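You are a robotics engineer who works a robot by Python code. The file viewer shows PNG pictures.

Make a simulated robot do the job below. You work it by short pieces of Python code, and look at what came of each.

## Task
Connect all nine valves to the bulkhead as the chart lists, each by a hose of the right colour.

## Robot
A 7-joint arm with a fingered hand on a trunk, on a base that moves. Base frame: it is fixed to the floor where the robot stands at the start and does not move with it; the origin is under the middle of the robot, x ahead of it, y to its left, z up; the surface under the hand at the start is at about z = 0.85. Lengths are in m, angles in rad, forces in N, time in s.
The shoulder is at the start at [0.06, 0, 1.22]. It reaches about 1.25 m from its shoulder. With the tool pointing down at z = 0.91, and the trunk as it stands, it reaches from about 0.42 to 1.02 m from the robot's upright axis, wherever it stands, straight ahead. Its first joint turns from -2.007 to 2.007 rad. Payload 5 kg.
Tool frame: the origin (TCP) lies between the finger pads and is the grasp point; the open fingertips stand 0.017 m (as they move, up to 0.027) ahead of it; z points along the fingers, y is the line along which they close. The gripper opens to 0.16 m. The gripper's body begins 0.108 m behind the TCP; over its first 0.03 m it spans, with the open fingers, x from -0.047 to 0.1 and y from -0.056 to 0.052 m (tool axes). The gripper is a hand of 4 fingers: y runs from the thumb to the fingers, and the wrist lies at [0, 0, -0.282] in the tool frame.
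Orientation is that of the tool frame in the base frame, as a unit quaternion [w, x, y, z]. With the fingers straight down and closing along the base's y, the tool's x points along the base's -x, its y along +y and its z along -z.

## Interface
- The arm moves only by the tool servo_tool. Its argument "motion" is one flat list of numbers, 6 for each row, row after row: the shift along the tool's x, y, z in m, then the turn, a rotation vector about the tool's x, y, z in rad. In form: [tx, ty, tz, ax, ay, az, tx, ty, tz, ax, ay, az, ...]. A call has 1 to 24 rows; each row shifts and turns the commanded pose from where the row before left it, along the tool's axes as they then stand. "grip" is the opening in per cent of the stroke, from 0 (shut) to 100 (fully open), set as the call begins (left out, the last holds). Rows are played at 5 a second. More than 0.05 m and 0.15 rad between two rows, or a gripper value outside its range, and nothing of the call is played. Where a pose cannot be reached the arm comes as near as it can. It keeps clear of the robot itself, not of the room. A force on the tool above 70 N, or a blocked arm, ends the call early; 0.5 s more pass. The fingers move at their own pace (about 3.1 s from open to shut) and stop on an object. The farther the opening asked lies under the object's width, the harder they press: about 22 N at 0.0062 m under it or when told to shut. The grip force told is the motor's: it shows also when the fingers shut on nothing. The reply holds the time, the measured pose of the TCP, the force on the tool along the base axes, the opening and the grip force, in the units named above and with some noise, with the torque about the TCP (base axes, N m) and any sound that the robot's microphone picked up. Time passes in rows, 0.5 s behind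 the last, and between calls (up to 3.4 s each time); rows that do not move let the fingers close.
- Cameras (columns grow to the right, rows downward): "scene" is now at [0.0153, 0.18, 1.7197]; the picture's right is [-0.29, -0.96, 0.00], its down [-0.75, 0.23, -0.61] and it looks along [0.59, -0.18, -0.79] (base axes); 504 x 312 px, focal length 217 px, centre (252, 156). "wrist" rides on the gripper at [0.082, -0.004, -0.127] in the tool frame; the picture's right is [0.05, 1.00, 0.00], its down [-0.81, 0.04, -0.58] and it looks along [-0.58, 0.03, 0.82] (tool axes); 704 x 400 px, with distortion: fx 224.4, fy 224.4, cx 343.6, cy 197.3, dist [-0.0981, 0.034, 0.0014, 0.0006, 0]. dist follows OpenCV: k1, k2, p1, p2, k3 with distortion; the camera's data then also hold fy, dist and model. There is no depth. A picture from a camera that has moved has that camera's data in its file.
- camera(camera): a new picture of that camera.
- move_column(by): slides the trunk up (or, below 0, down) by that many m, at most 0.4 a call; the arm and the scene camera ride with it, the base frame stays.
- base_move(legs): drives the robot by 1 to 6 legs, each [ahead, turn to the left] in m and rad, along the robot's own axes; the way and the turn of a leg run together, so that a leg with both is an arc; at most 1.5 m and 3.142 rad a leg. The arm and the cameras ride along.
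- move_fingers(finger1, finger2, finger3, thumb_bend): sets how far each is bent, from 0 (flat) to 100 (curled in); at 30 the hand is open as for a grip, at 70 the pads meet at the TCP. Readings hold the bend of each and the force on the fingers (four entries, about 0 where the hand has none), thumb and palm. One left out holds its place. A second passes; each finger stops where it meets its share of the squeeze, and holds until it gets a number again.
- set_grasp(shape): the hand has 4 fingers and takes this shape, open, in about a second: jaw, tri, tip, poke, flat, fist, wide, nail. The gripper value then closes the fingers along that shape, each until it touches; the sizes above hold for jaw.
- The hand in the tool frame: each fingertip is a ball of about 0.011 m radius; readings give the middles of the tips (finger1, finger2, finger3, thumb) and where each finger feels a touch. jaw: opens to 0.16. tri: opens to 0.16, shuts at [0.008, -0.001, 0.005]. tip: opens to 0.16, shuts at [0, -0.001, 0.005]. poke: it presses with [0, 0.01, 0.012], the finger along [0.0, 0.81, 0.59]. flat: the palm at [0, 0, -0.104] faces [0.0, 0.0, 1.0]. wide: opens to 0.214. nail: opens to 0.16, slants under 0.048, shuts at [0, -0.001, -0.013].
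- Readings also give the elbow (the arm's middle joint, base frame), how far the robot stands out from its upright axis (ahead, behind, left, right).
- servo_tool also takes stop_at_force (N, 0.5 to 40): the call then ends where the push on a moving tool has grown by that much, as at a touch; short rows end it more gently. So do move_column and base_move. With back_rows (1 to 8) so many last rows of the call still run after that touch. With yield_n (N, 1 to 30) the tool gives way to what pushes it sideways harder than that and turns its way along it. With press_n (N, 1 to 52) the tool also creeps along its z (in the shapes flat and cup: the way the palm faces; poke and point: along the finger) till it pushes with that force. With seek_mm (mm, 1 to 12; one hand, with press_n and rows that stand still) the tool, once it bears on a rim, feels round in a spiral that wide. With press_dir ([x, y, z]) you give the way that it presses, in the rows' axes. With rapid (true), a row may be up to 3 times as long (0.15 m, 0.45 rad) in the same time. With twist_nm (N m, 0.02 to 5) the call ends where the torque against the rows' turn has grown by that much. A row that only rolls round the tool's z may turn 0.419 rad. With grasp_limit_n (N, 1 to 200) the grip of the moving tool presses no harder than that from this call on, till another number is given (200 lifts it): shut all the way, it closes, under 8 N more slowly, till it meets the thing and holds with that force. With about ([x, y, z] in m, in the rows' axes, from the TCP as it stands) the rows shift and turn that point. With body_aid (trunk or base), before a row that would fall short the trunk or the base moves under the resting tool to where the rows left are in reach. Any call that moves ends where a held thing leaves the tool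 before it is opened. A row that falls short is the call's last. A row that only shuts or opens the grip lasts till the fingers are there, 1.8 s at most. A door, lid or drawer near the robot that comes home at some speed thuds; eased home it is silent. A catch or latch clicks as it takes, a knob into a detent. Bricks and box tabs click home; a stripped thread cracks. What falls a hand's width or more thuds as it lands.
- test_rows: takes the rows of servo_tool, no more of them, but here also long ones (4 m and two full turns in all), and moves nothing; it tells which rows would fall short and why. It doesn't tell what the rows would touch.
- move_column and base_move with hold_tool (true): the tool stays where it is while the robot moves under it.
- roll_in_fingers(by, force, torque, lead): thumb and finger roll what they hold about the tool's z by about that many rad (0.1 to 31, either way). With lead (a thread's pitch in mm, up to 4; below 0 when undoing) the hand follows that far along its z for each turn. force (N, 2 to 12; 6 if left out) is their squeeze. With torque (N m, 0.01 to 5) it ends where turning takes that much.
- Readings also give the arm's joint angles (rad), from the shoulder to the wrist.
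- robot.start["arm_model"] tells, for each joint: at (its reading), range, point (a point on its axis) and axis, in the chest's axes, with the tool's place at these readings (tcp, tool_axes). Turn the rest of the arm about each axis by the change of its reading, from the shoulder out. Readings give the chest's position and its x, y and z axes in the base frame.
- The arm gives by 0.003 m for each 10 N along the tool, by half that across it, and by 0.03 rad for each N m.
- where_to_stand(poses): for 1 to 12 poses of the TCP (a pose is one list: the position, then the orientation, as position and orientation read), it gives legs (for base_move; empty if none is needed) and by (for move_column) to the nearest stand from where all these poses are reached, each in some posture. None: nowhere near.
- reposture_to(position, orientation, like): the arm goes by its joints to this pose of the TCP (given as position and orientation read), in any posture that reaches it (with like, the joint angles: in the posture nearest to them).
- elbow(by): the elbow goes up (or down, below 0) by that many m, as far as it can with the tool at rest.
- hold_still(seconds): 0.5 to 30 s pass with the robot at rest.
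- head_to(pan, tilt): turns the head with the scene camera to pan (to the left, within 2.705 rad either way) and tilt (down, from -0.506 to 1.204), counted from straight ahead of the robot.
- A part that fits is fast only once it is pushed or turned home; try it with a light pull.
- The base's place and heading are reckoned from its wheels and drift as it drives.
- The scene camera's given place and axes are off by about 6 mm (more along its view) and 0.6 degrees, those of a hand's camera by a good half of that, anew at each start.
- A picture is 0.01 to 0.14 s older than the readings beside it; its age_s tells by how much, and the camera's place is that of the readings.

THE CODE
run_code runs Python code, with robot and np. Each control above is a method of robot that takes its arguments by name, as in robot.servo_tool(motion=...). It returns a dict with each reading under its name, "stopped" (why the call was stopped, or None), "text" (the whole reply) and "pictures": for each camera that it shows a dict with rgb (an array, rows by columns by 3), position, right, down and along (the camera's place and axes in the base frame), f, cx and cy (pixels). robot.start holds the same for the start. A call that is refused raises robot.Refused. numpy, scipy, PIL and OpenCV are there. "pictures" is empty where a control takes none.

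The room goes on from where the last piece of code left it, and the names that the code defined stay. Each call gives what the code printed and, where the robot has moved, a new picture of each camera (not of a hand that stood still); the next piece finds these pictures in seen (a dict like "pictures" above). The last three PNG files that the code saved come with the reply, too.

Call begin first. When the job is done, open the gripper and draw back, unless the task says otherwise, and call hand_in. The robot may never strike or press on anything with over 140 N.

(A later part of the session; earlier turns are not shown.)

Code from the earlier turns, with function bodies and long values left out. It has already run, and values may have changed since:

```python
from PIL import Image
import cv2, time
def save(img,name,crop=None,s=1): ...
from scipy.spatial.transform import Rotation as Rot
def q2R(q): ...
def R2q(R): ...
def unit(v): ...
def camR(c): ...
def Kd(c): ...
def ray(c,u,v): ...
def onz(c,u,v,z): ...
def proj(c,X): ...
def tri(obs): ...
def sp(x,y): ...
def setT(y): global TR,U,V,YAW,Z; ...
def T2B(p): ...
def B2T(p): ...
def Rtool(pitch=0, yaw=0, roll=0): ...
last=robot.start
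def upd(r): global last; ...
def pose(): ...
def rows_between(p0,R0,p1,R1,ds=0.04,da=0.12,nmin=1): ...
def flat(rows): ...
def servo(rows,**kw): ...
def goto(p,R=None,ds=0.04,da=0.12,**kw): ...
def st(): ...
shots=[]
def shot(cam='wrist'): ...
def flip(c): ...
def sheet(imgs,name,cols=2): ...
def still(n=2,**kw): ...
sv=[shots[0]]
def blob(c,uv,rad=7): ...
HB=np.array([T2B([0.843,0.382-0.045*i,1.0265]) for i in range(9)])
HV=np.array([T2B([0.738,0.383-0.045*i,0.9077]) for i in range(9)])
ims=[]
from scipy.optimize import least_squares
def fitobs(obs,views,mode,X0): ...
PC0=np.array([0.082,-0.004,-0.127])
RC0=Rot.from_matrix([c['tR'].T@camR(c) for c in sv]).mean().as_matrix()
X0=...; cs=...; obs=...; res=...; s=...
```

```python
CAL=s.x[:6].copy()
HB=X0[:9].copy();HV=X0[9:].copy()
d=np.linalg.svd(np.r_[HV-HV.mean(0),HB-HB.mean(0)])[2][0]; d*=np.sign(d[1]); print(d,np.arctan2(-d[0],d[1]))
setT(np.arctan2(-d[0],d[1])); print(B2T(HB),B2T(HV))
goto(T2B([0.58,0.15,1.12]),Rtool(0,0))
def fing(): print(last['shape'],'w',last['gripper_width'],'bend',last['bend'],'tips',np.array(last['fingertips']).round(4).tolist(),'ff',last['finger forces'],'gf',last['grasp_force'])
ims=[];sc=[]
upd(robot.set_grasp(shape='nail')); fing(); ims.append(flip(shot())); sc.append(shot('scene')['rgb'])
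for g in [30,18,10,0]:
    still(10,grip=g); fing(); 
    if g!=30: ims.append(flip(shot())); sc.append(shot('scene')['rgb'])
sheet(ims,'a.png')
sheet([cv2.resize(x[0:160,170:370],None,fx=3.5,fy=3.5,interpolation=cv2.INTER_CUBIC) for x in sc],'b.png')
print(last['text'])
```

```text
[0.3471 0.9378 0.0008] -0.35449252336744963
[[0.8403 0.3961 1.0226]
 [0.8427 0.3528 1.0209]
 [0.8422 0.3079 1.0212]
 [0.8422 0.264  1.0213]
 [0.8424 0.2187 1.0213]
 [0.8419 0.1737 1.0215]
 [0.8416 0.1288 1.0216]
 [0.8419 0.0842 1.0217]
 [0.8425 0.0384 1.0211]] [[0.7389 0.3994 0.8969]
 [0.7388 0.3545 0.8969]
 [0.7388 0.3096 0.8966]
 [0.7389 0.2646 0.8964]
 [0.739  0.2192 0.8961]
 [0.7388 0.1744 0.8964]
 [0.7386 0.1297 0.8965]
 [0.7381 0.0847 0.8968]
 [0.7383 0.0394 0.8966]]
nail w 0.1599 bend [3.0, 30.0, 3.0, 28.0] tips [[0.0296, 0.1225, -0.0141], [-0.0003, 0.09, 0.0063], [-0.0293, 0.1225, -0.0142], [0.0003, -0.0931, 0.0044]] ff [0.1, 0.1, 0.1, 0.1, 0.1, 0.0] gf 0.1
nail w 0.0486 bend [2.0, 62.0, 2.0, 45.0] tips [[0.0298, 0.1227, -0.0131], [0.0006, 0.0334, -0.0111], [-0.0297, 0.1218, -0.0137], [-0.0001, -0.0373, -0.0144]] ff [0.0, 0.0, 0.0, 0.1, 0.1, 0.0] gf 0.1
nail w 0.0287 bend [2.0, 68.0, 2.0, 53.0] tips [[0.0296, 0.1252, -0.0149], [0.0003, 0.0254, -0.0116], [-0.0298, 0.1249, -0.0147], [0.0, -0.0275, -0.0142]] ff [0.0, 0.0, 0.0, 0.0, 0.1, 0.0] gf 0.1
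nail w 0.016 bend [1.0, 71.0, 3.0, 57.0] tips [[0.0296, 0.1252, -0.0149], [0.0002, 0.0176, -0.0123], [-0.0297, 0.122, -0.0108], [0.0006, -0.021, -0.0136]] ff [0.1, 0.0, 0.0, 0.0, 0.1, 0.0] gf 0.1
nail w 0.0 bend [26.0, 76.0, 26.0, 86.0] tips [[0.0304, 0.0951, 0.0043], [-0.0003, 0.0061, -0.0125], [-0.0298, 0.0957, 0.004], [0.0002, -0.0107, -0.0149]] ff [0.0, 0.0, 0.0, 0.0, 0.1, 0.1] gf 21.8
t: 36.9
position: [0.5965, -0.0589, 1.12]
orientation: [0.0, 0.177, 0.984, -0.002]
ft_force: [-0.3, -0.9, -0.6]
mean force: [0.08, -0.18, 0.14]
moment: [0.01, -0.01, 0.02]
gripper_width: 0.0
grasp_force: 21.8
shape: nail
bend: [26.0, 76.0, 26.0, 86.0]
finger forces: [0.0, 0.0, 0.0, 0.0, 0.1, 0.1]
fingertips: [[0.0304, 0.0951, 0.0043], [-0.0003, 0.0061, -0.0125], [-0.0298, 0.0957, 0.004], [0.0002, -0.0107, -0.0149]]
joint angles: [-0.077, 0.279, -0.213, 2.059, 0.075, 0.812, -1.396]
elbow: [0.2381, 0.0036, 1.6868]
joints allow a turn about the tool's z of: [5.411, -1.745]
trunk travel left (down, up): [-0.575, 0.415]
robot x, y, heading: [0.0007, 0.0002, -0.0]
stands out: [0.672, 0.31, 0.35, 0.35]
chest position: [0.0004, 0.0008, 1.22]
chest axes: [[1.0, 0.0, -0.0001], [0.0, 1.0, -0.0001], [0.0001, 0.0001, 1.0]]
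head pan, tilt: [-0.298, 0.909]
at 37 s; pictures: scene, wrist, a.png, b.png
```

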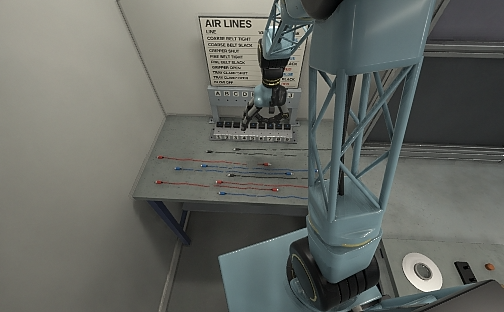

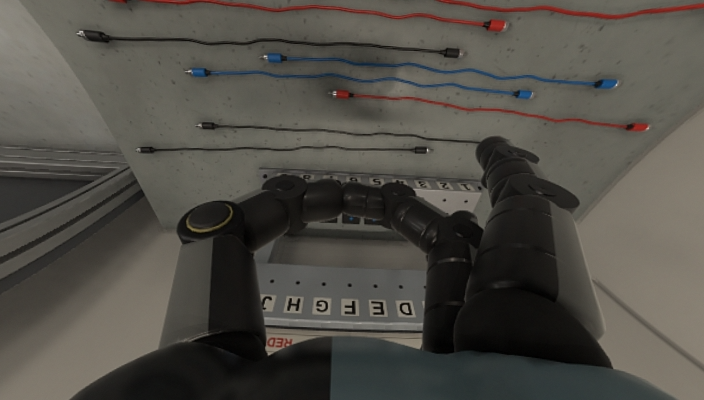

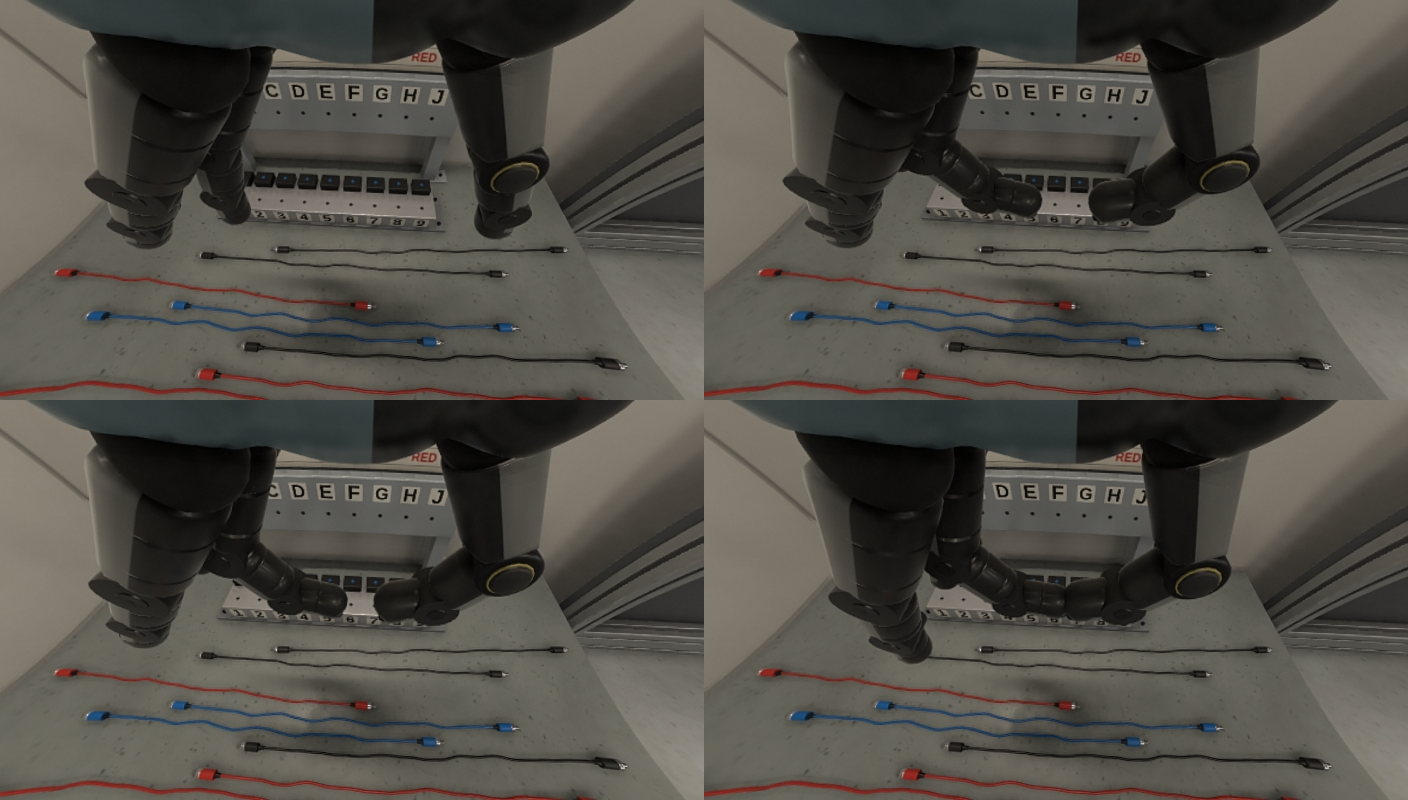

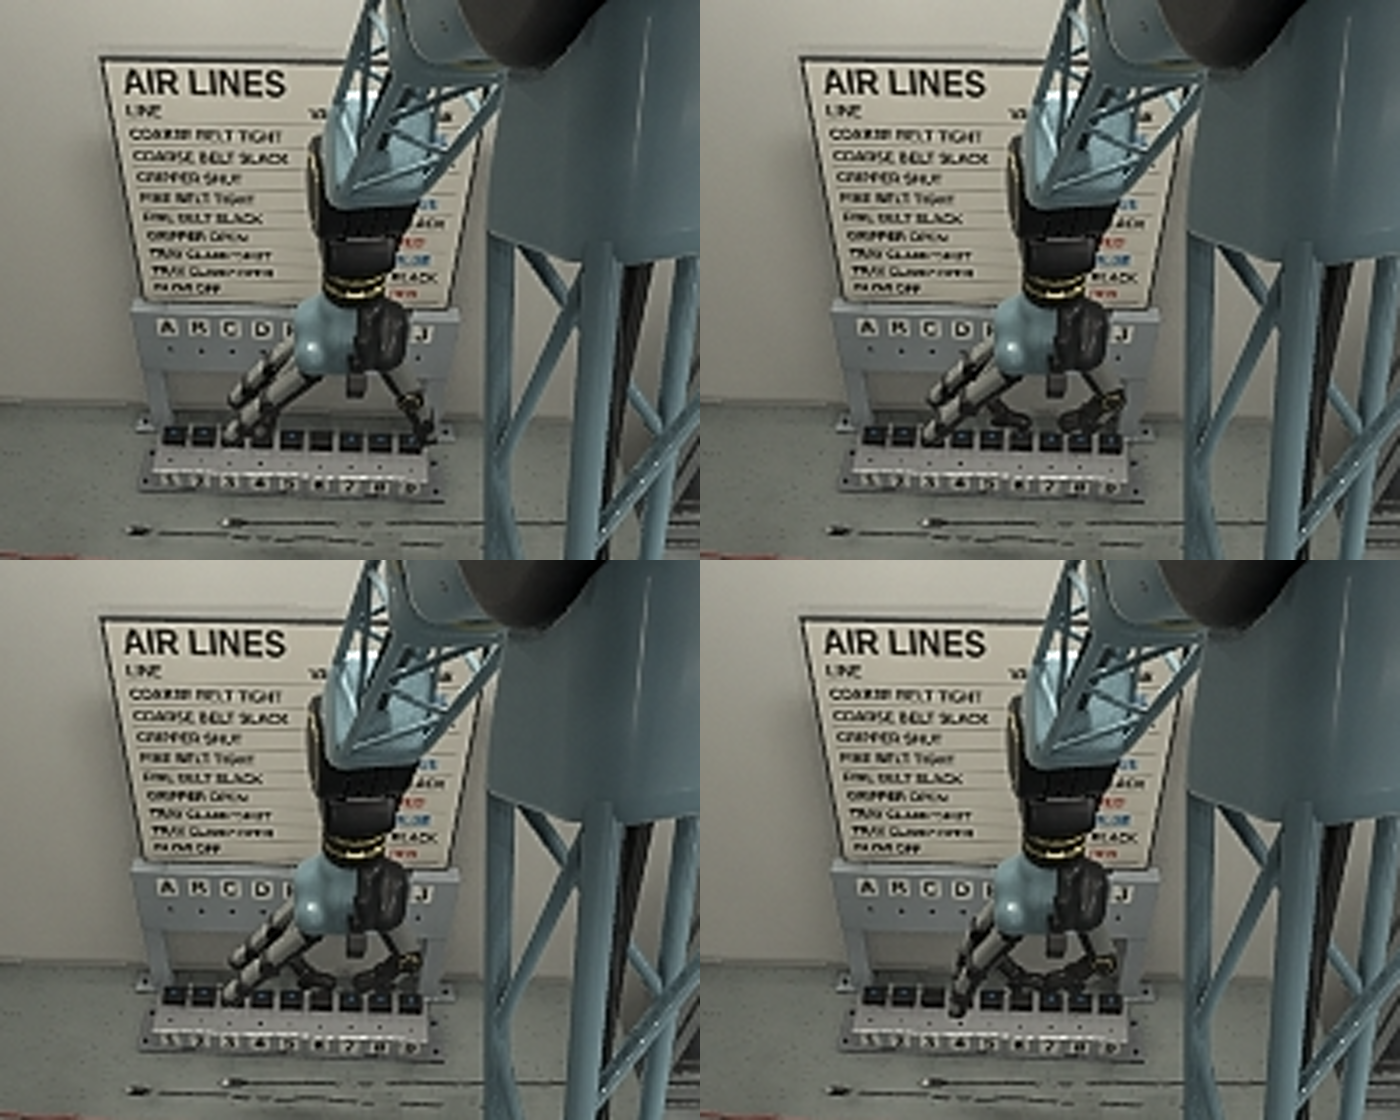

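```python
ims=[];sc=[]
for shp in ['tip','tri','jaw']:
    upd(robot.set_grasp(shape=shp)); fing()
    for g in [25,10,0]:
        still(12 if g==25 else 6,grip=g); fing()
        if g!=25: ims.append(flip(shot())); sc.append(shot('scene')['rgb'])
sheet(ims,'a.png')
sheet([cv2.resize(x[50:150,200:320],None,fx=4,fy=4,interpolation=cv2.INTER_CUBIC) for x in sc],'b.png',3)
```

```text
tip w 0.1588 bend [4.0, 34.0, 5.0, 31.0] tips [[0.0299, 0.1219, -0.0121], [-0.0002, 0.0821, 0.0092], [-0.0301, 0.1208, -0.012], [0.0, -0.0881, 0.0055]] ff [0.0, 0.0, 0.0, 0.0, 0.0, 0.1] gf 0.1
tip w 0.0405 bend [1.0, 60.0, 1.0, 60.0] tips [[0.0302, 0.1257, -0.0142], [0.0, 0.03, 0.0063], [-0.0303, 0.1251, -0.0145], [-0.0001, -0.0319, 0.0037]] ff [0.1, 0.1, 0.1, 0.0, 0.0, 0.0] gf 0.1
tip w 0.0161 bend [2.0, 66.0, 1.0, 66.0] tips [[0.0299, 0.1238, -0.0143], [0.0003, 0.0172, 0.0057], [-0.0303, 0.1251, -0.0145], [-0.0006, -0.02, 0.0036]] ff [0.1, 0.0, 0.0, 0.1, 0.0, 0.0] gf 0.1
tip w 0.0 bend [18.0, 71.0, 23.0, 71.0] tips [[0.0299, 0.1028, 0.0018], [0.0002, 0.0057, 0.0056], [-0.0303, 0.0989, 0.0027], [0.0, -0.0101, 0.0029]] ff [0.0, 0.0, 0.0, 0.0, 0.1, 0.0] gf 22.1
tri w 0.1596 bend [29.0, 33.0, 3.0, 31.0] tips [[0.0304, 0.0923, 0.006], [-0.0002, 0.0848, 0.0085], [-0.0296, 0.1223, -0.0122], [0.0, -0.0844, 0.0082]] ff [0.1, 0.0, 0.0, 0.0, 0.0, 0.1] gf 0.1
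tri w 0.0415 bend [60.0, 60.0, 2.0, 60.0] tips [[0.0297, 0.0302, 0.0064], [0.0003, 0.0304, 0.0056], [-0.0299, 0.1234, -0.0143], [0.0, -0.0335, 0.0038]] ff [0.0, 0.1, 0.0, 0.0, 0.1, 0.0] gf 0.0
tri w 0.0163 bend [66.0, 66.0, 2.0, 66.0] tips [[0.0301, 0.0177, 0.0061], [-0.0003, 0.0186, 0.0057], [-0.0301, 0.125, -0.0152], [0.0001, -0.0195, 0.004]] ff [0.0, 0.1, 0.1, 0.0, 0.0, 0.0] gf 0.0
tri w 0.0 bend [77.0, 70.0, 24.0, 70.0] tips [[0.03, -0.0065, -0.0008], [-0.0001, 0.0113, 0.007], [-0.0292, 0.0987, 0.0032], [0.0005, -0.0061, 0.0029]] ff [0.0, 0.1, 0.0, 0.1, 0.1, 0.1] gf 22.1
jaw w 0.1597 bend [32.0, 32.0, 30.0, 32.0] tips [[0.03, 0.0867, 0.0078], [0.0, 0.0861, 0.0079], [-0.0297, 0.0906, 0.0059], [0.0002, -0.0836, 0.0063]] ff [0.0, 0.1, 0.0, 0.0, 0.0, 0.1] gf 0.1
jaw w 0.0408 bend [60.0, 60.0, 60.0, 60.0] tips [[0.0294, 0.0295, 0.0056], [0.0002, 0.0304, 0.0061], [-0.0298, 0.0298, 0.0067], [0.0003, -0.0328, 0.0044]] ff [0.0, 0.0, 0.0, 0.1, 0.0, 0.1] gf 0.1
jaw w 0.0161 bend [66.0, 66.0, 66.0, 66.0] tips [[0.0299, 0.0185, 0.006], [0.0, 0.0188, 0.0061], [-0.0294, 0.018, 0.0061], [-0.0004, -0.0195, 0.004]] ff [0.0, 0.0, 0.1, 0.0, 0.0, 0.1] gf 0.0
jaw w 0.0 bend [75.0, 70.0, 75.0, 72.0] tips [[0.0303, -0.0034, 0.0016], [-0.0002, 0.0095, 0.0072], [-0.0296, -0.0038, 0.0016], [0.0001, -0.0074, 0.0022]] ff [0.0, 0.0, 0.0, 0.0, 0.0, 0.0] gf 21.4
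at 69 s; pictures: scene, wrist, a.png, b.png
```

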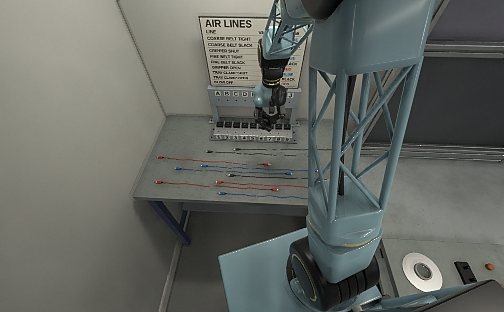

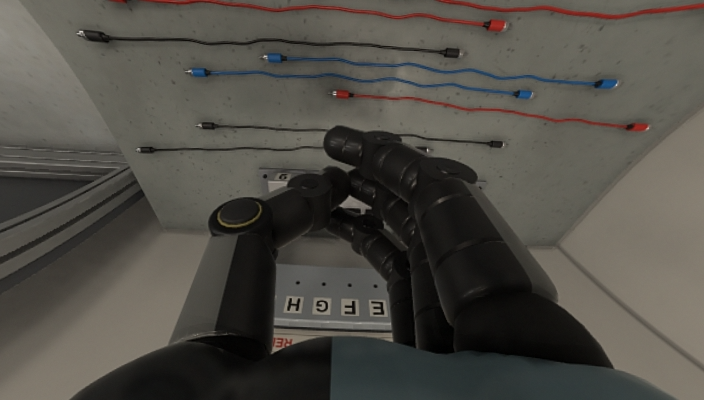

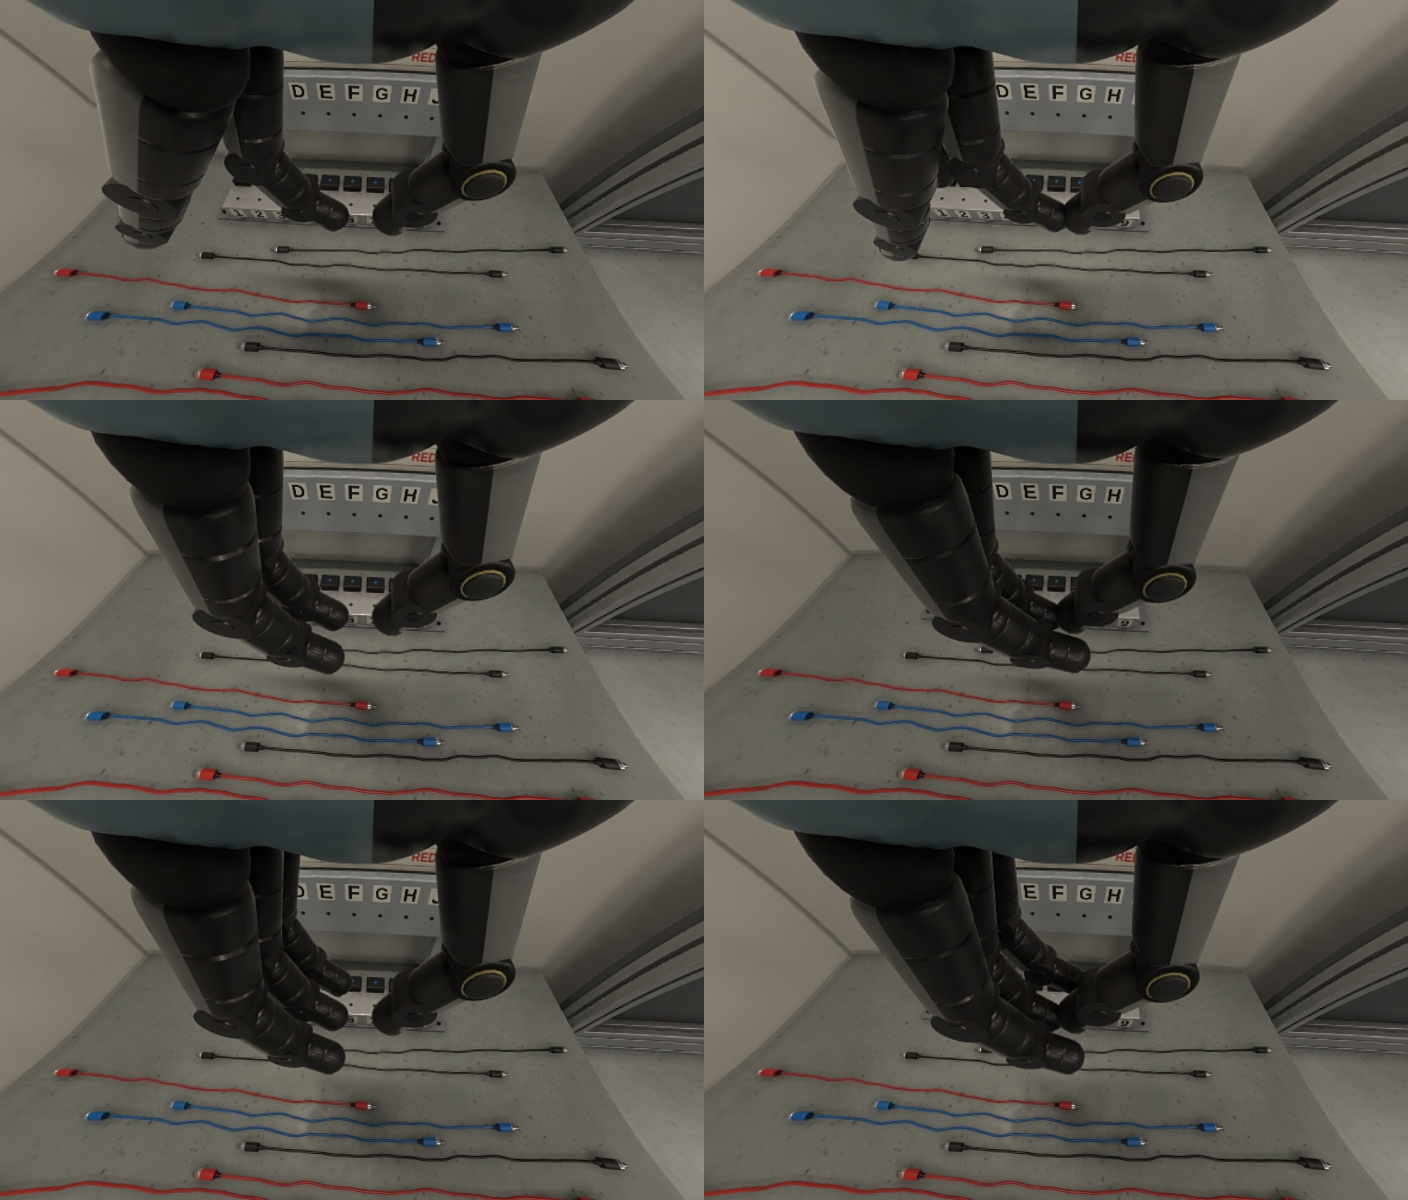

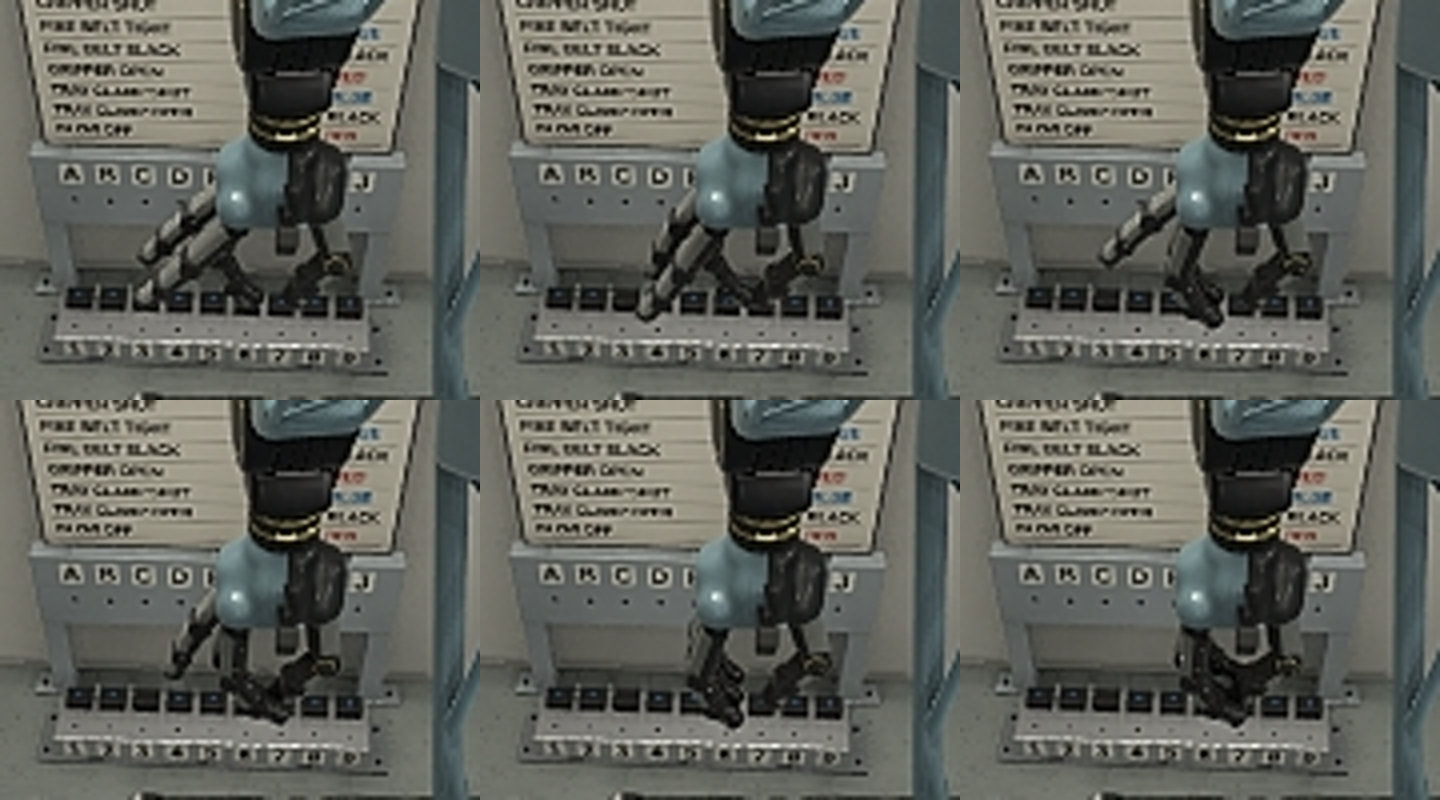

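```python
upd(robot.set_grasp(shape='tip')); still(14,grip=10); fing()
for b in [100,90,0]:
    upd(robot.move_fingers(finger1=b,finger3=b)); fing()
    for i in range(2): upd(robot.hold_still(seconds=1)); fing()
    if b==100: ims=[flip(shot())]
upd(robot.set_grasp(shape='wide')); fing()
ov=[]
for p in [(0.55,-0.12,1.02),(0.55,0.08,1.02),(0.55,0.28,1.02),(0.55,0.48,1.02)]:
    goto(T2B(p),Rtool(-25)); st(); ov.append(shot())
sheet([flip(c) for c in ov],'a.png'); sheet(ims,'b.png',1)
```

```text
tip w 0.0165 bend [1.0, 66.0, 1.0, 66.0] tips [[0.0301, 0.1252, -0.0153], [0.0003, 0.0194, 0.0062], [-0.0296, 0.1254, -0.0148], [0.0, -0.0209, 0.0041]] ff [0.0, 0.1, 0.0, 0.1, 0.0, 0.1] gf 0.0
fingers w 0.0968 bend [31.0, 66.0, 31.0, 66.0] tips [[0.0299, 0.0863, 0.0088], [0.0003, 0.0194, 0.0062], [-0.0297, 0.0856, 0.0087], [0.0, -0.0209, 0.0041]] ff [0.0, 0.0, 0.0, 0.0, 0.1, 0.0] gf 0.0
fingers w 0.0589 bend [50.0, 66.0, 50.0, 66.0] tips [[0.0302, 0.0448, 0.0168], [0.0003, 0.0194, 0.0062], [-0.0297, 0.0461, 0.0173], [0.0, -0.0209, 0.0041]] ff [0.0, 0.0, 0.0, 0.0, 0.1, 0.0] gf 0.0
fingers w 0.0261 bend [71.0, 66.0, 71.0, 66.0] tips [[0.0305, 0.0041, 0.0095], [0.0003, 0.0194, 0.0062], [-0.0301, 0.0053, 0.009], [0.0004, -0.0219, 0.0053]] ff [0.0, 0.1, 0.0, 0.0, 0.1, 0.1] gf 0.0
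fingers w 0.0182 bend [78.0, 66.0, 78.0, 66.0] tips [[0.0297, -0.0087, -0.0044], [0.0003, 0.0194, 0.0062], [-0.0311, -0.0089, -0.0032], [0.0004, -0.0214, 0.0038]] ff [0.0, 0.0, 0.0, 0.0, 0.0, 0.1] gf 0.0
fingers w 0.0208 bend [83.0, 66.0, 82.0, 66.0] tips [[0.0301, -0.0161, -0.015], [0.0003, 0.0194, 0.0062], [-0.0296, -0.0148, -0.0122], [0.0004, -0.0214, 0.0038]] ff [0.0, 0.0, 0.0, 0.0, 0.1, 0.0] gf 0.0
fingers w 0.0283 bend [88.0, 66.0, 87.0, 66.0] tips [[0.0298, -0.0195, -0.0268], [0.0003, 0.0194, 0.0062], [-0.0297, -0.0202, -0.0245], [0.0004, -0.0214, 0.0038]] ff [0.0, 0.1, 0.0, 0.1, 0.0, 0.0] gf 0.1
fingers w 0.0291 bend [72.0, 66.0, 71.0, 66.0] tips [[0.0296, 0.0099, -0.0038], [0.0003, 0.0194, 0.0062], [-0.0292, 0.0133, -0.0023], [0.0004, -0.0214, 0.0038]] ff [0.1, 0.0, 0.0, 0.0, 0.0, 0.1] gf 0.1
fingers w 0.0581 bend [53.0, 66.0, 51.0, 66.0] tips [[0.03, 0.0463, 0.0057], [0.0003, 0.0194, 0.0062], [-0.0302, 0.0479, 0.0067], [0.0004, -0.0214, 0.0038]] ff [0.1, 0.0, 0.1, 0.0, 0.0, 0.1] gf 0.0
fingers w 0.094 bend [34.0, 66.0, 32.0, 66.0] tips [[0.0304, 0.0843, 0.0018], [0.0003, 0.0194, 0.0062], [-0.0305, 0.0872, 0.0018], [0.0004, -0.0214, 0.0038]] ff [0.0, 0.0, 0.0, 0.1, 0.1, 0.1] gf 0.1
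wide w 0.1757 bend [9.0, 13.0, 10.0, 33.0] tips [[0.0299, 0.1166, -0.0108], [-0.0003, 0.1118, -0.0071], [-0.0308, 0.1174, -0.0109], [0.0, -0.1108, -0.009]] ff [0.1, 0.0, 0.0, 0.0, 0.0, 0.0] gf 0.1
T pos [ 0.5499 -0.1222  1.0203] z [-0.4234  0.0054 -0.9059] x [-0.9059 -0.0015  0.4234] F [ 0.2 -0.5  0.4] w 0.2133 gf 0.0 q [ 0.37  0.6  -0.28  1.89  0.05  1.09 -1.88]
T pos [0.5523 0.0813 1.0187] z [-0.4204 -0.0015 -0.9074] x [-0.9074  0.0021  0.4204] F [-0.4  0.3  0.2] w 0.2133 gf 0.1 q [ 0.11  0.58 -0.18  1.93  0.14  1.09 -1.6 ]
T pos [0.5478 0.2818 1.0202] z [-0.4204 -0.0019 -0.9073] x [-0.9073  0.0001  0.4204] F [-0.7  0.2  1. ] w 0.2133 gf 0.1 q [-0.11  0.64 -0.08  1.8   0.23  1.13 -1.32]
T pos [0.5506 0.4774 1.0223] z [-0.4243 -0.0011 -0.9055] x [-0.9055 -0.002   0.4243] F [-0.1 -0.6  0.1] w 0.2133 gf 0.0 q [-0.31  0.79 -0.03  1.48  0.29  1.25 -1.09]
at 93 s; pictures: scene, wrist, a.png, b.png
```

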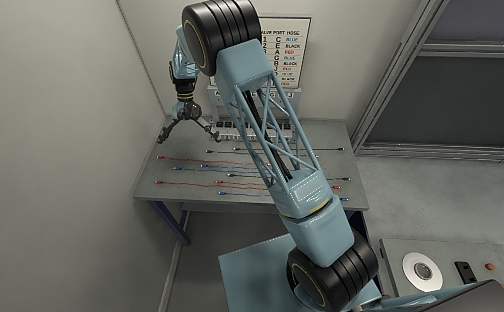

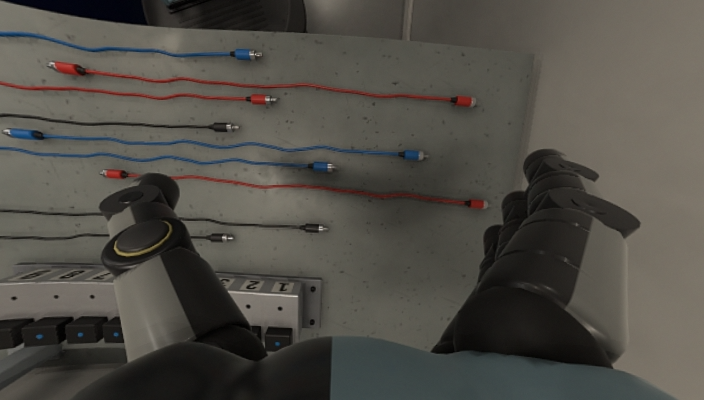

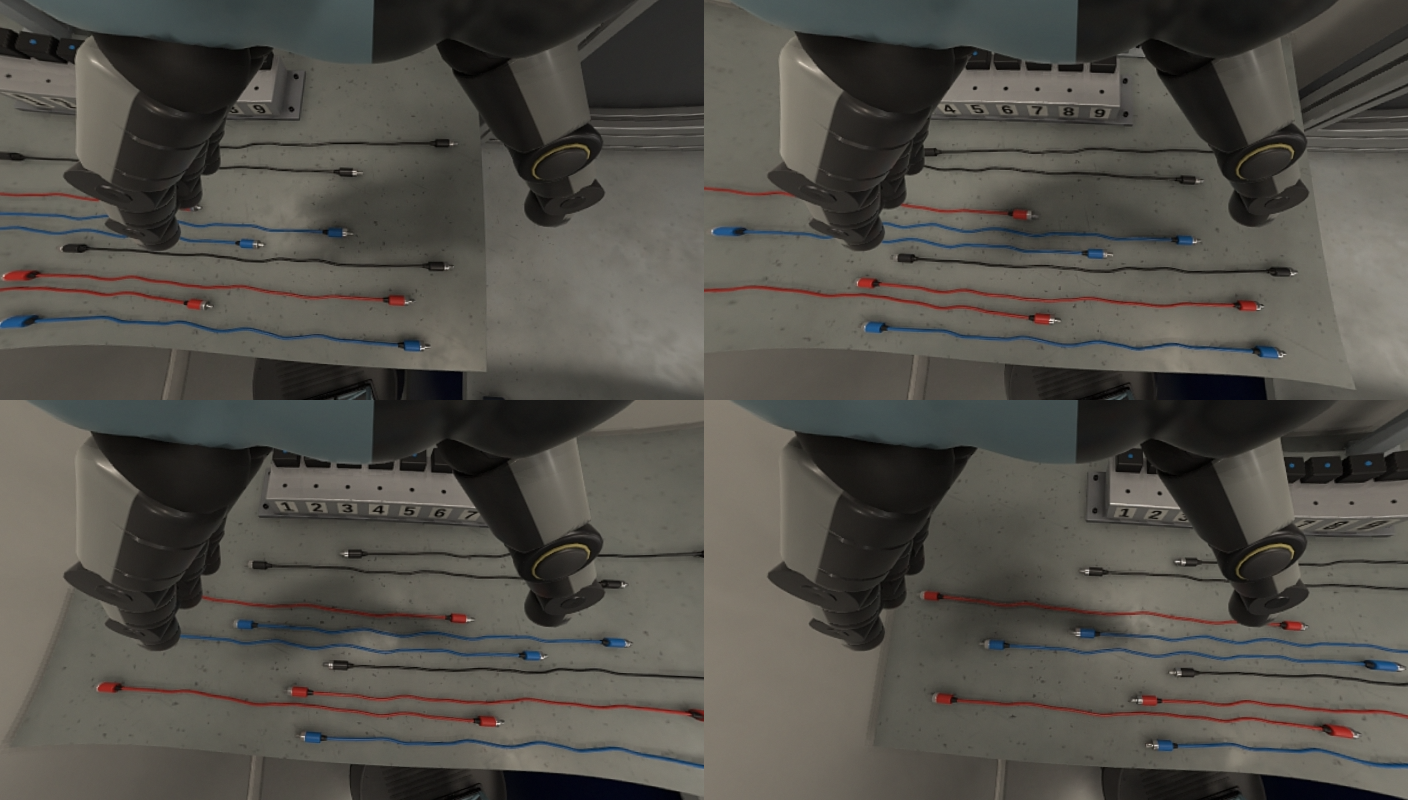

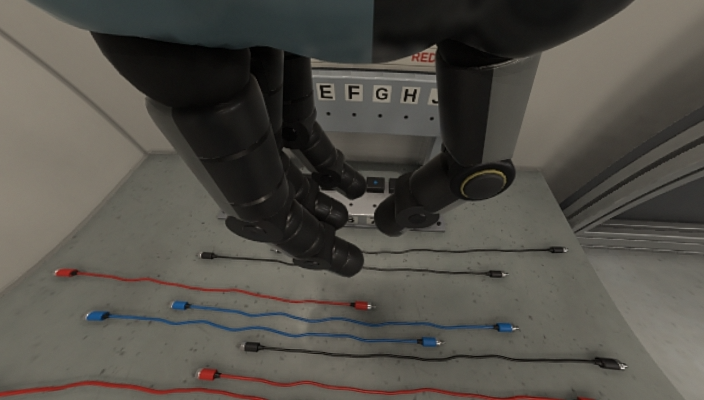

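```python
def cal(c):
    if c['rgb'].shape[1]!=704 or c.get('caled'): return c
    Rc=camR(c); u_,s_,vt=np.linalg.svd(Rc); Rc=u_@vt
    p=c['position']+Rc@CAL[:3]; R=Rc@Rot.from_rotvec(CAL[3:6]).as_matrix()
    d=dict(c); d.update(position=p,right=R[:,0],down=R[:,1],along=R[:,2],caled=True); return d
def projfast(c,X):
    K,d=Kd(c); Xc=(X-c['position'])@camR(c)
    z=np.maximum(Xc[...,2],1e-4); x=Xc[...,0]/z;y=Xc[...,1]/z; r2=x*x+y*y
    k=1+d[0]*r2+d[1]*r2*r2+d[4]*r2**3
    xd=x*k+2*d[2]*x*y+d[3]*(r2+2*x*x); yd=y*k+d[2]*(r2+2*y*y)+2*d[3]*x*y
    return np.stack([K[0,0]*xd+K[0,2],K[1,1]*yd+K[1,2]],-1)
def ortho(c,ur,vr,z=0.857,res=0.001,grid=0.05,mask=None):
    c=cal(c)
    us=np.arange(ur[1],ur[0],-res);vs=np.arange(vr[1],vr[0],-res)
    X=us[:,None,None]*U+vs[None,:,None]*V+z*Z
    m=np.clip(projfast(c,X),-10,2000).astype(np.float32)
    im=cv2.remap(c['rgb'],m[...,0],m[...,1],cv2.INTER_CUBIC)
    if grid: im=gridon(im,ur,vr,res,grid)
    return im
def gridon(im,ur,vr,res,grid):
    im=im.copy()
    for u in np.arange(np.ceil(ur[0]/grid)*grid,ur[1],grid):
        y=int(round((ur[1]-u)/res)); 
        cv2.putText(im,'%.2f'%u,(2,y+4),0,0.4,(255,255,0),1)
        for v in np.arange(np.ceil(vr[0]/grid)*grid,vr[1],grid):
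            x=int(round((vr[1]-v)/res)); cv2.drawMarker(im,(x,y),(255,255,0),0,5)
    for v in np.arange(np.ceil(vr[0]/grid)*grid,vr[1],grid):
        x=int(round((vr[1]-v)/res)); cv2.putText(im,'%.2f'%v,(x-15,12),0,0.4,(255,255,0),1)
    return im
ur=(0.35,0.80);vr=(-0.35,0.75)
parts=[ortho(c,ur,vr,res=0.0008,grid=0) for c in ov]
mos=parts[0].copy()
vs=np.arange(vr[1],vr[0],-0.0008)
for k,lo in [(1,-0.03),(2,0.17),(3,0.37)]:
    mos[:,vs>lo]=parts[k][:,vs>lo]
Image.fromarray(gridon(mos,ur,vr,0.0008,0.05)).save('a.png')
upd(robot.set_grasp(shape='tip'))
goto(T2B((0.60,0.14,0.95)),Rtool(0)); 
goto(T2B((0.60,0.12,0.90)),Rtool(15)); st(); c=shot(); cl=[c]
save(flip(c),'b.png',(200,200,520,400),4)
```

```text
T pos [0.6002 0.1194 0.899 ] z [ 0.2605 -0.0048 -0.9655] x [-0.9654  0.008  -0.2605] F [-0.2  0.2  0.1] w 0.1597 gf 0.1 q [ 0.05  0.61 -0.11  2.27  0.18  0.   -1.51]
at 98 s; pictures: scene, wrist, a.png, b.png
```

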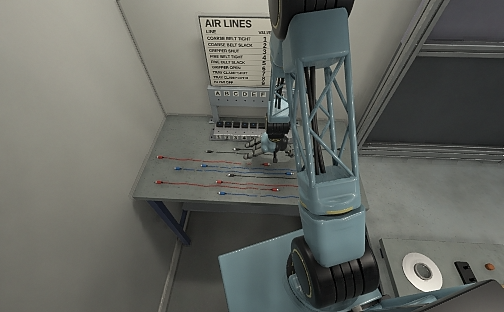

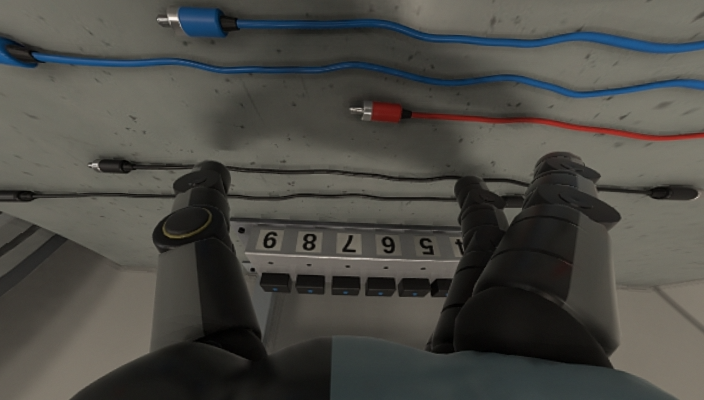

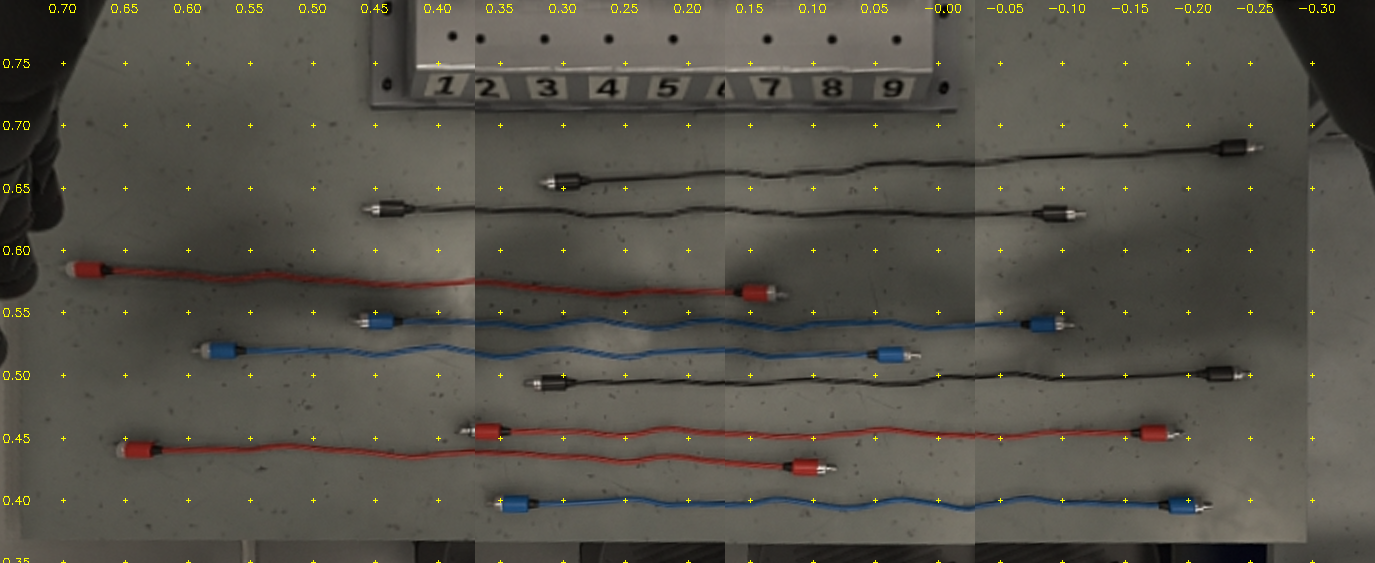

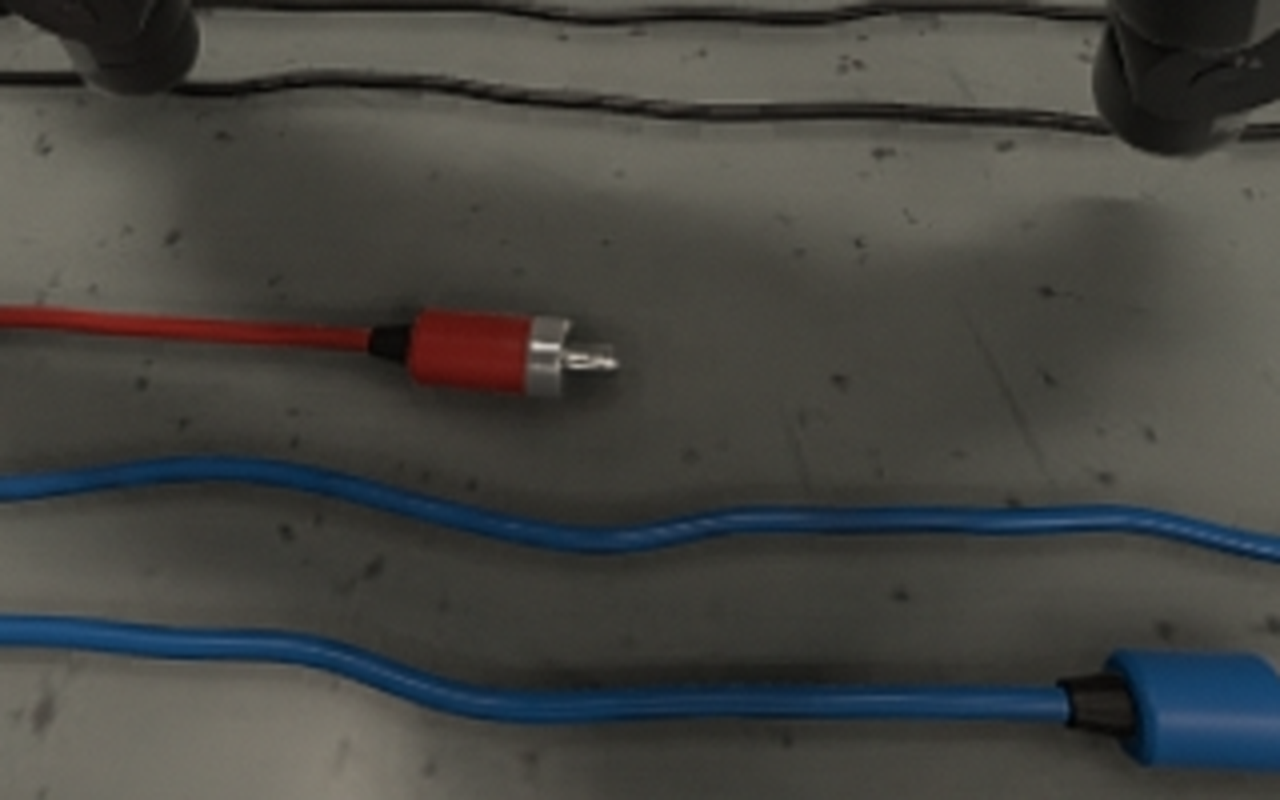

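```python
a=ortho(cl[0],(0.55,0.585),(0.11,0.18),z=0.856,res=0.0001,grid=0.01)
b=ortho(ov[1],(0.69,0.86),(-0.05,0.15),z=0.8965,res=0.0004,grid=0.02)
b2=ortho(sv[3],(0.69,0.86),(0.1,0.3),z=0.8965,res=0.0004,grid=0.02)
def front(c,vr,zr,u=0.842,res=0.0005):
    c=cal(c)
    zs=np.arange(zr[1],zr[0],-res);vs=np.arange(vr[1],vr[0],-res)
    X=zs[:,None,None]*Z+vs[None,:,None]*V+u*U
    m=np.clip(projfast(c,X),-10,2000).astype(np.float32)
    return gridon(cv2.remap(c['rgb'],m[...,0],m[...,1],cv2.INTER_CUBIC),zr,vr,res,0.02 if res<0.0005 else 0.05)
sheet([a,b,b2,front(sv[4],(0.18,0.48),(0.92,1.14),res=0.00045)],'a.png')
# finger side view
cs_=[c for c in shots if c['rgb'].shape[1]==704]
print([ (c['id']) for c in cs_])
def toolplane(c,x=0.0,yr=(-0.11,0.14),zr=(-0.11,0.03),res=0.0002):
    c=cal(c)
    zs=np.arange(zr[0],zr[1],res);ys=np.arange(yr[1],yr[0],-res)
    R=c['tR'];X=c['tp']+zs[:,None,None]*R[:,2]+ys[None,:,None]*R[:,1]+x*R[:,0]
    m=np.clip(projfast(c,X),-10,2000).astype(np.float32)
    im=cv2.remap(c['rgb'],m[...,0],m[...,1],cv2.INTER_CUBIC)
    im=np.clip(255*(im/255.)**0.6,0,255).astype(np.uint8)
    for y in np.arange(-0.1,0.14,0.02):
        cv2.putText(im,'%.2f'%y,(int((yr[1]-y)/res)-15,12),0,0.4,(255,255,0),1)
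        for z in np.arange(-0.1,0.03,0.02):
            cv2.drawMarker(im,(int((yr[1]-y)/res),int((z-zr[0])/res)),(255,255,0),0,5)
            cv2.putText(im,'%.2f'%z,(2,int((z-zr[0])/res)+4),0,0.4,(255,255,0),1)
    return im
Image.fromarray(toolplane(shots[22])).save('b.png')
```

```text
[0, 1, 2, 3, 4, 5, 6, 7, 8, 9, 10, 11, 12, 13, 14, 16, 18, 20, 22, 24, 26, 28, 30, 32, 34, 35, 36, 37, 38, 39]
at 98 s; pictures: a.png, b.png
```

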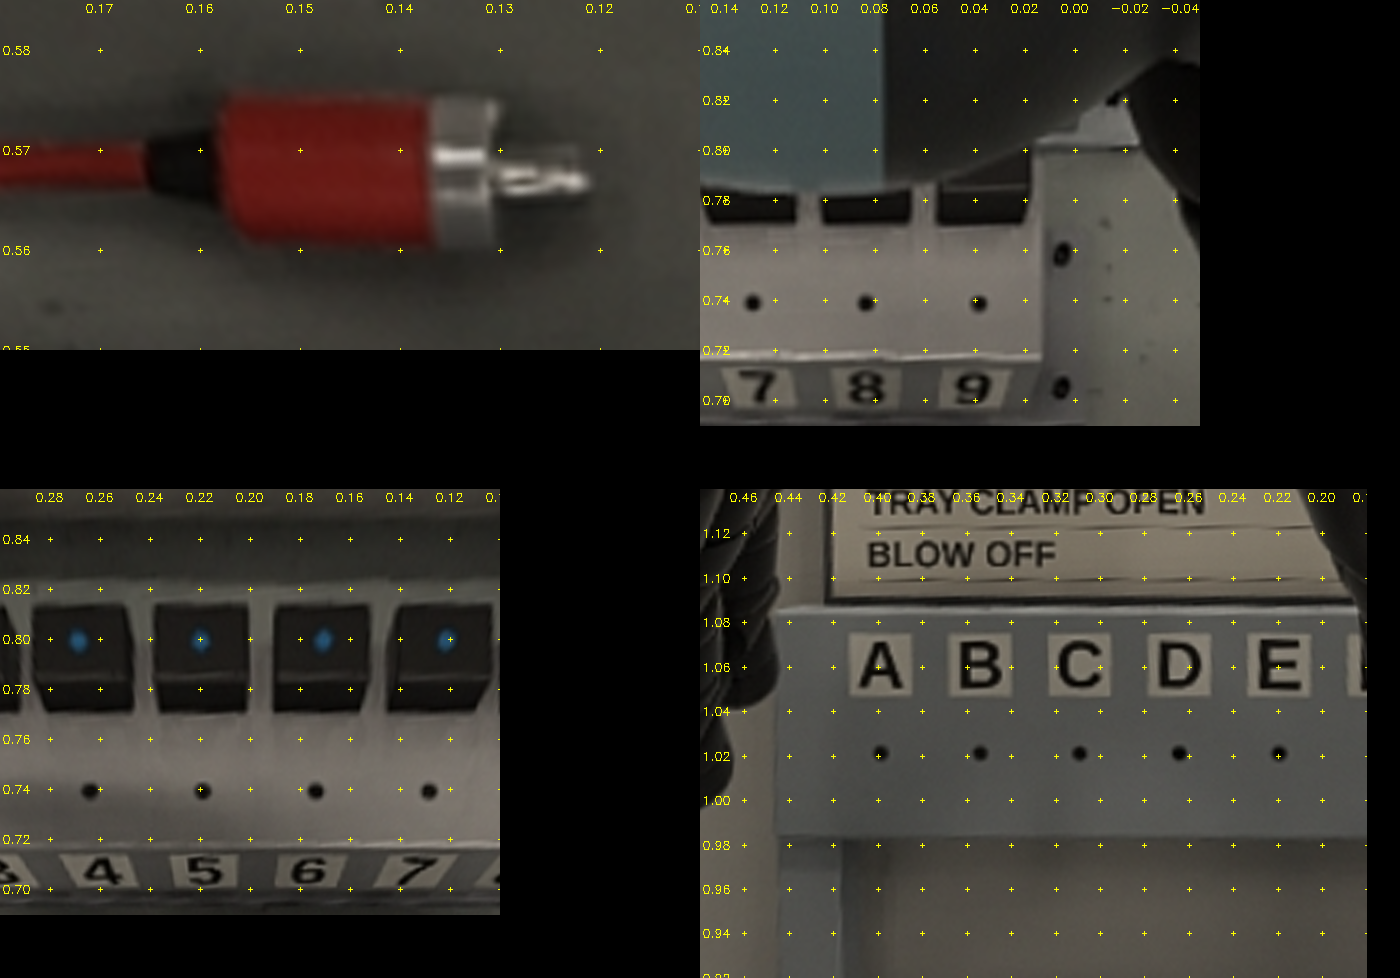

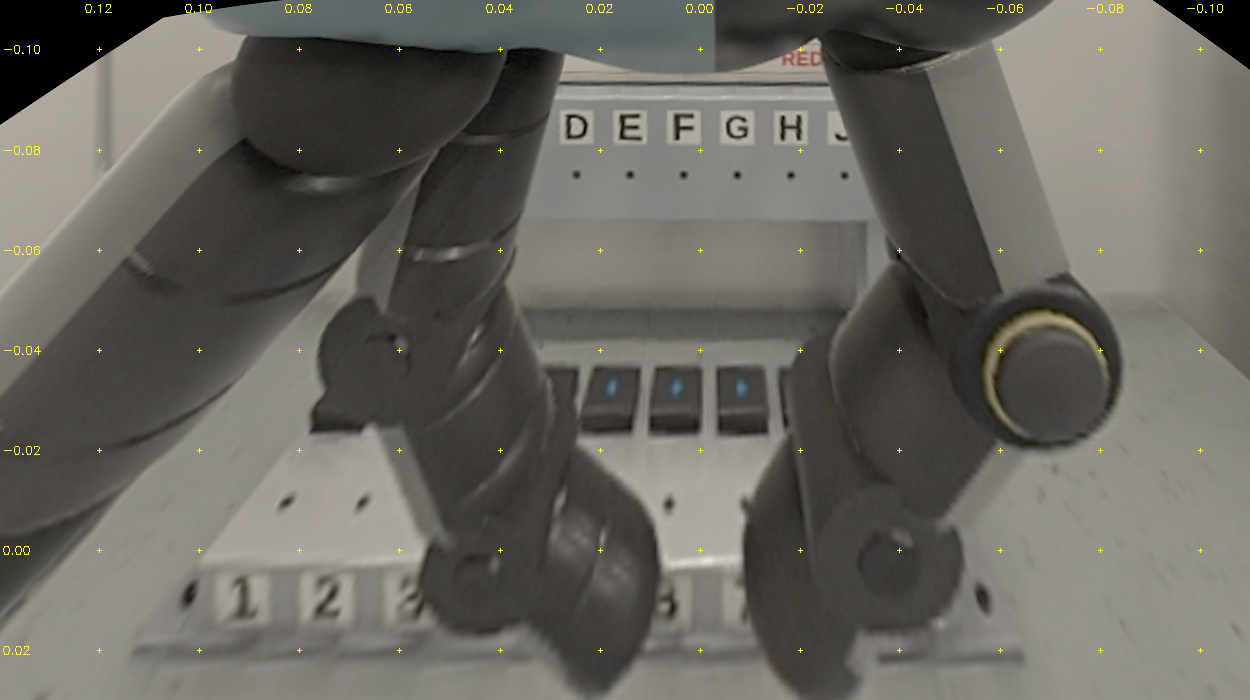

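```python
PINCH=np.array([0,-0.001,0.005])
def aT(alpha,sg):
    a=np.radians(alpha); return np.array([sg*np.sin(a),0,np.cos(a)])
def Rgrasp(adir,ndir,alpha,sg):
    # tool orientation: plug axis (tool) -> adir ; hand-to-plug normal -> ndir (T frame)
    a=np.radians(alpha)
    at=aT(alpha,sg); nt=np.array([-sg*np.cos(a),0,np.sin(a)])
    A=unit(T2B(adir)); N=T2B(ndir); N=unit(N-A*(N@A))
    return np.array([A,N,np.cross(A,N)]).T@np.array([at,nt,np.cross(at,nt)])
def gotoP(pT,R,pt=None,**kw):
    pt=PINCH if pt is None else pt
    if R is None: R=pose()[1]
    return goto(T2B(pT)-R@pt,R,**kw)
def pinchT():
    p,R=pose(); return B2T(p+R@PINCH)
def tipsT():
    p,R=pose(); return B2T(p+np.array(last['fingertips'])@R.T)
def test(p,R):
    p0,R0=pose()
    rv=Rot.from_matrix(R0.T@R).as_rotvec()
    r=robot.test_rows(motion=flat(rows_between(p0,R0,p,R,ds=1,da=10,nmin=12)))
    return r['text']
goto(T2B((0.58,0.15,1.0)),Rtool(0),grip=15)
R=Rgrasp((0,-1,0),(0,0,-1),60,-1); print(B2T(R.T))
print(test(T2B((0.568,0.148,0.90)),R))
gotoP((0.568,0.148,0.95),R); gotoP((0.568,0.148,0.89),R); st(); fing(); print(tipsT())
c=shot()
sheet([flip(c),ortho(c,(0.53,0.61),(0.09,0.21),z=0.857,res=0.0002,grid=0.01)],'a.png')
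```

```text
[[ 0.     0.866 -0.5  ]
 [ 1.     0.     0.   ]
 [-0.    -0.5   -0.866]]
every row is in reach
fingertips at the last pose, as now bent (base frame): [[0.713, -0.069, 0.897], [0.629, -0.077, 0.894], [0.69, -0.118, 0.923], [0.523, -0.037, 0.895]]
T pos [0.5699 0.1471 0.8945] z [ 0.0049 -0.5    -0.866 ] x [ 0.0014  0.866  -0.5   ] F [0.3 0.3 0.4] w 0.0245 gf 0.0 q [-0.8   1.   -0.85  2.02  0.39  0.65  0.15]
tip w 0.0245 bend [2.0, 64.0, 1.0, 64.0] tips [[0.0308, 0.123, -0.0142], [-0.0008, 0.0221, 0.0062], [-0.0296, 0.1248, -0.0147], [-0.0002, -0.0257, 0.0042]] ff [0.1, 0.1, 0.1, 0.0, 0.0, 0.0] gf 0.0
[[0.6929 0.181  0.892 ]
 [0.592  0.1433 0.8896]
 [0.6946 0.1289 0.9226]
 [0.5442 0.1448 0.8908]]
at 104 s; pictures: scene, wrist, a.png
```

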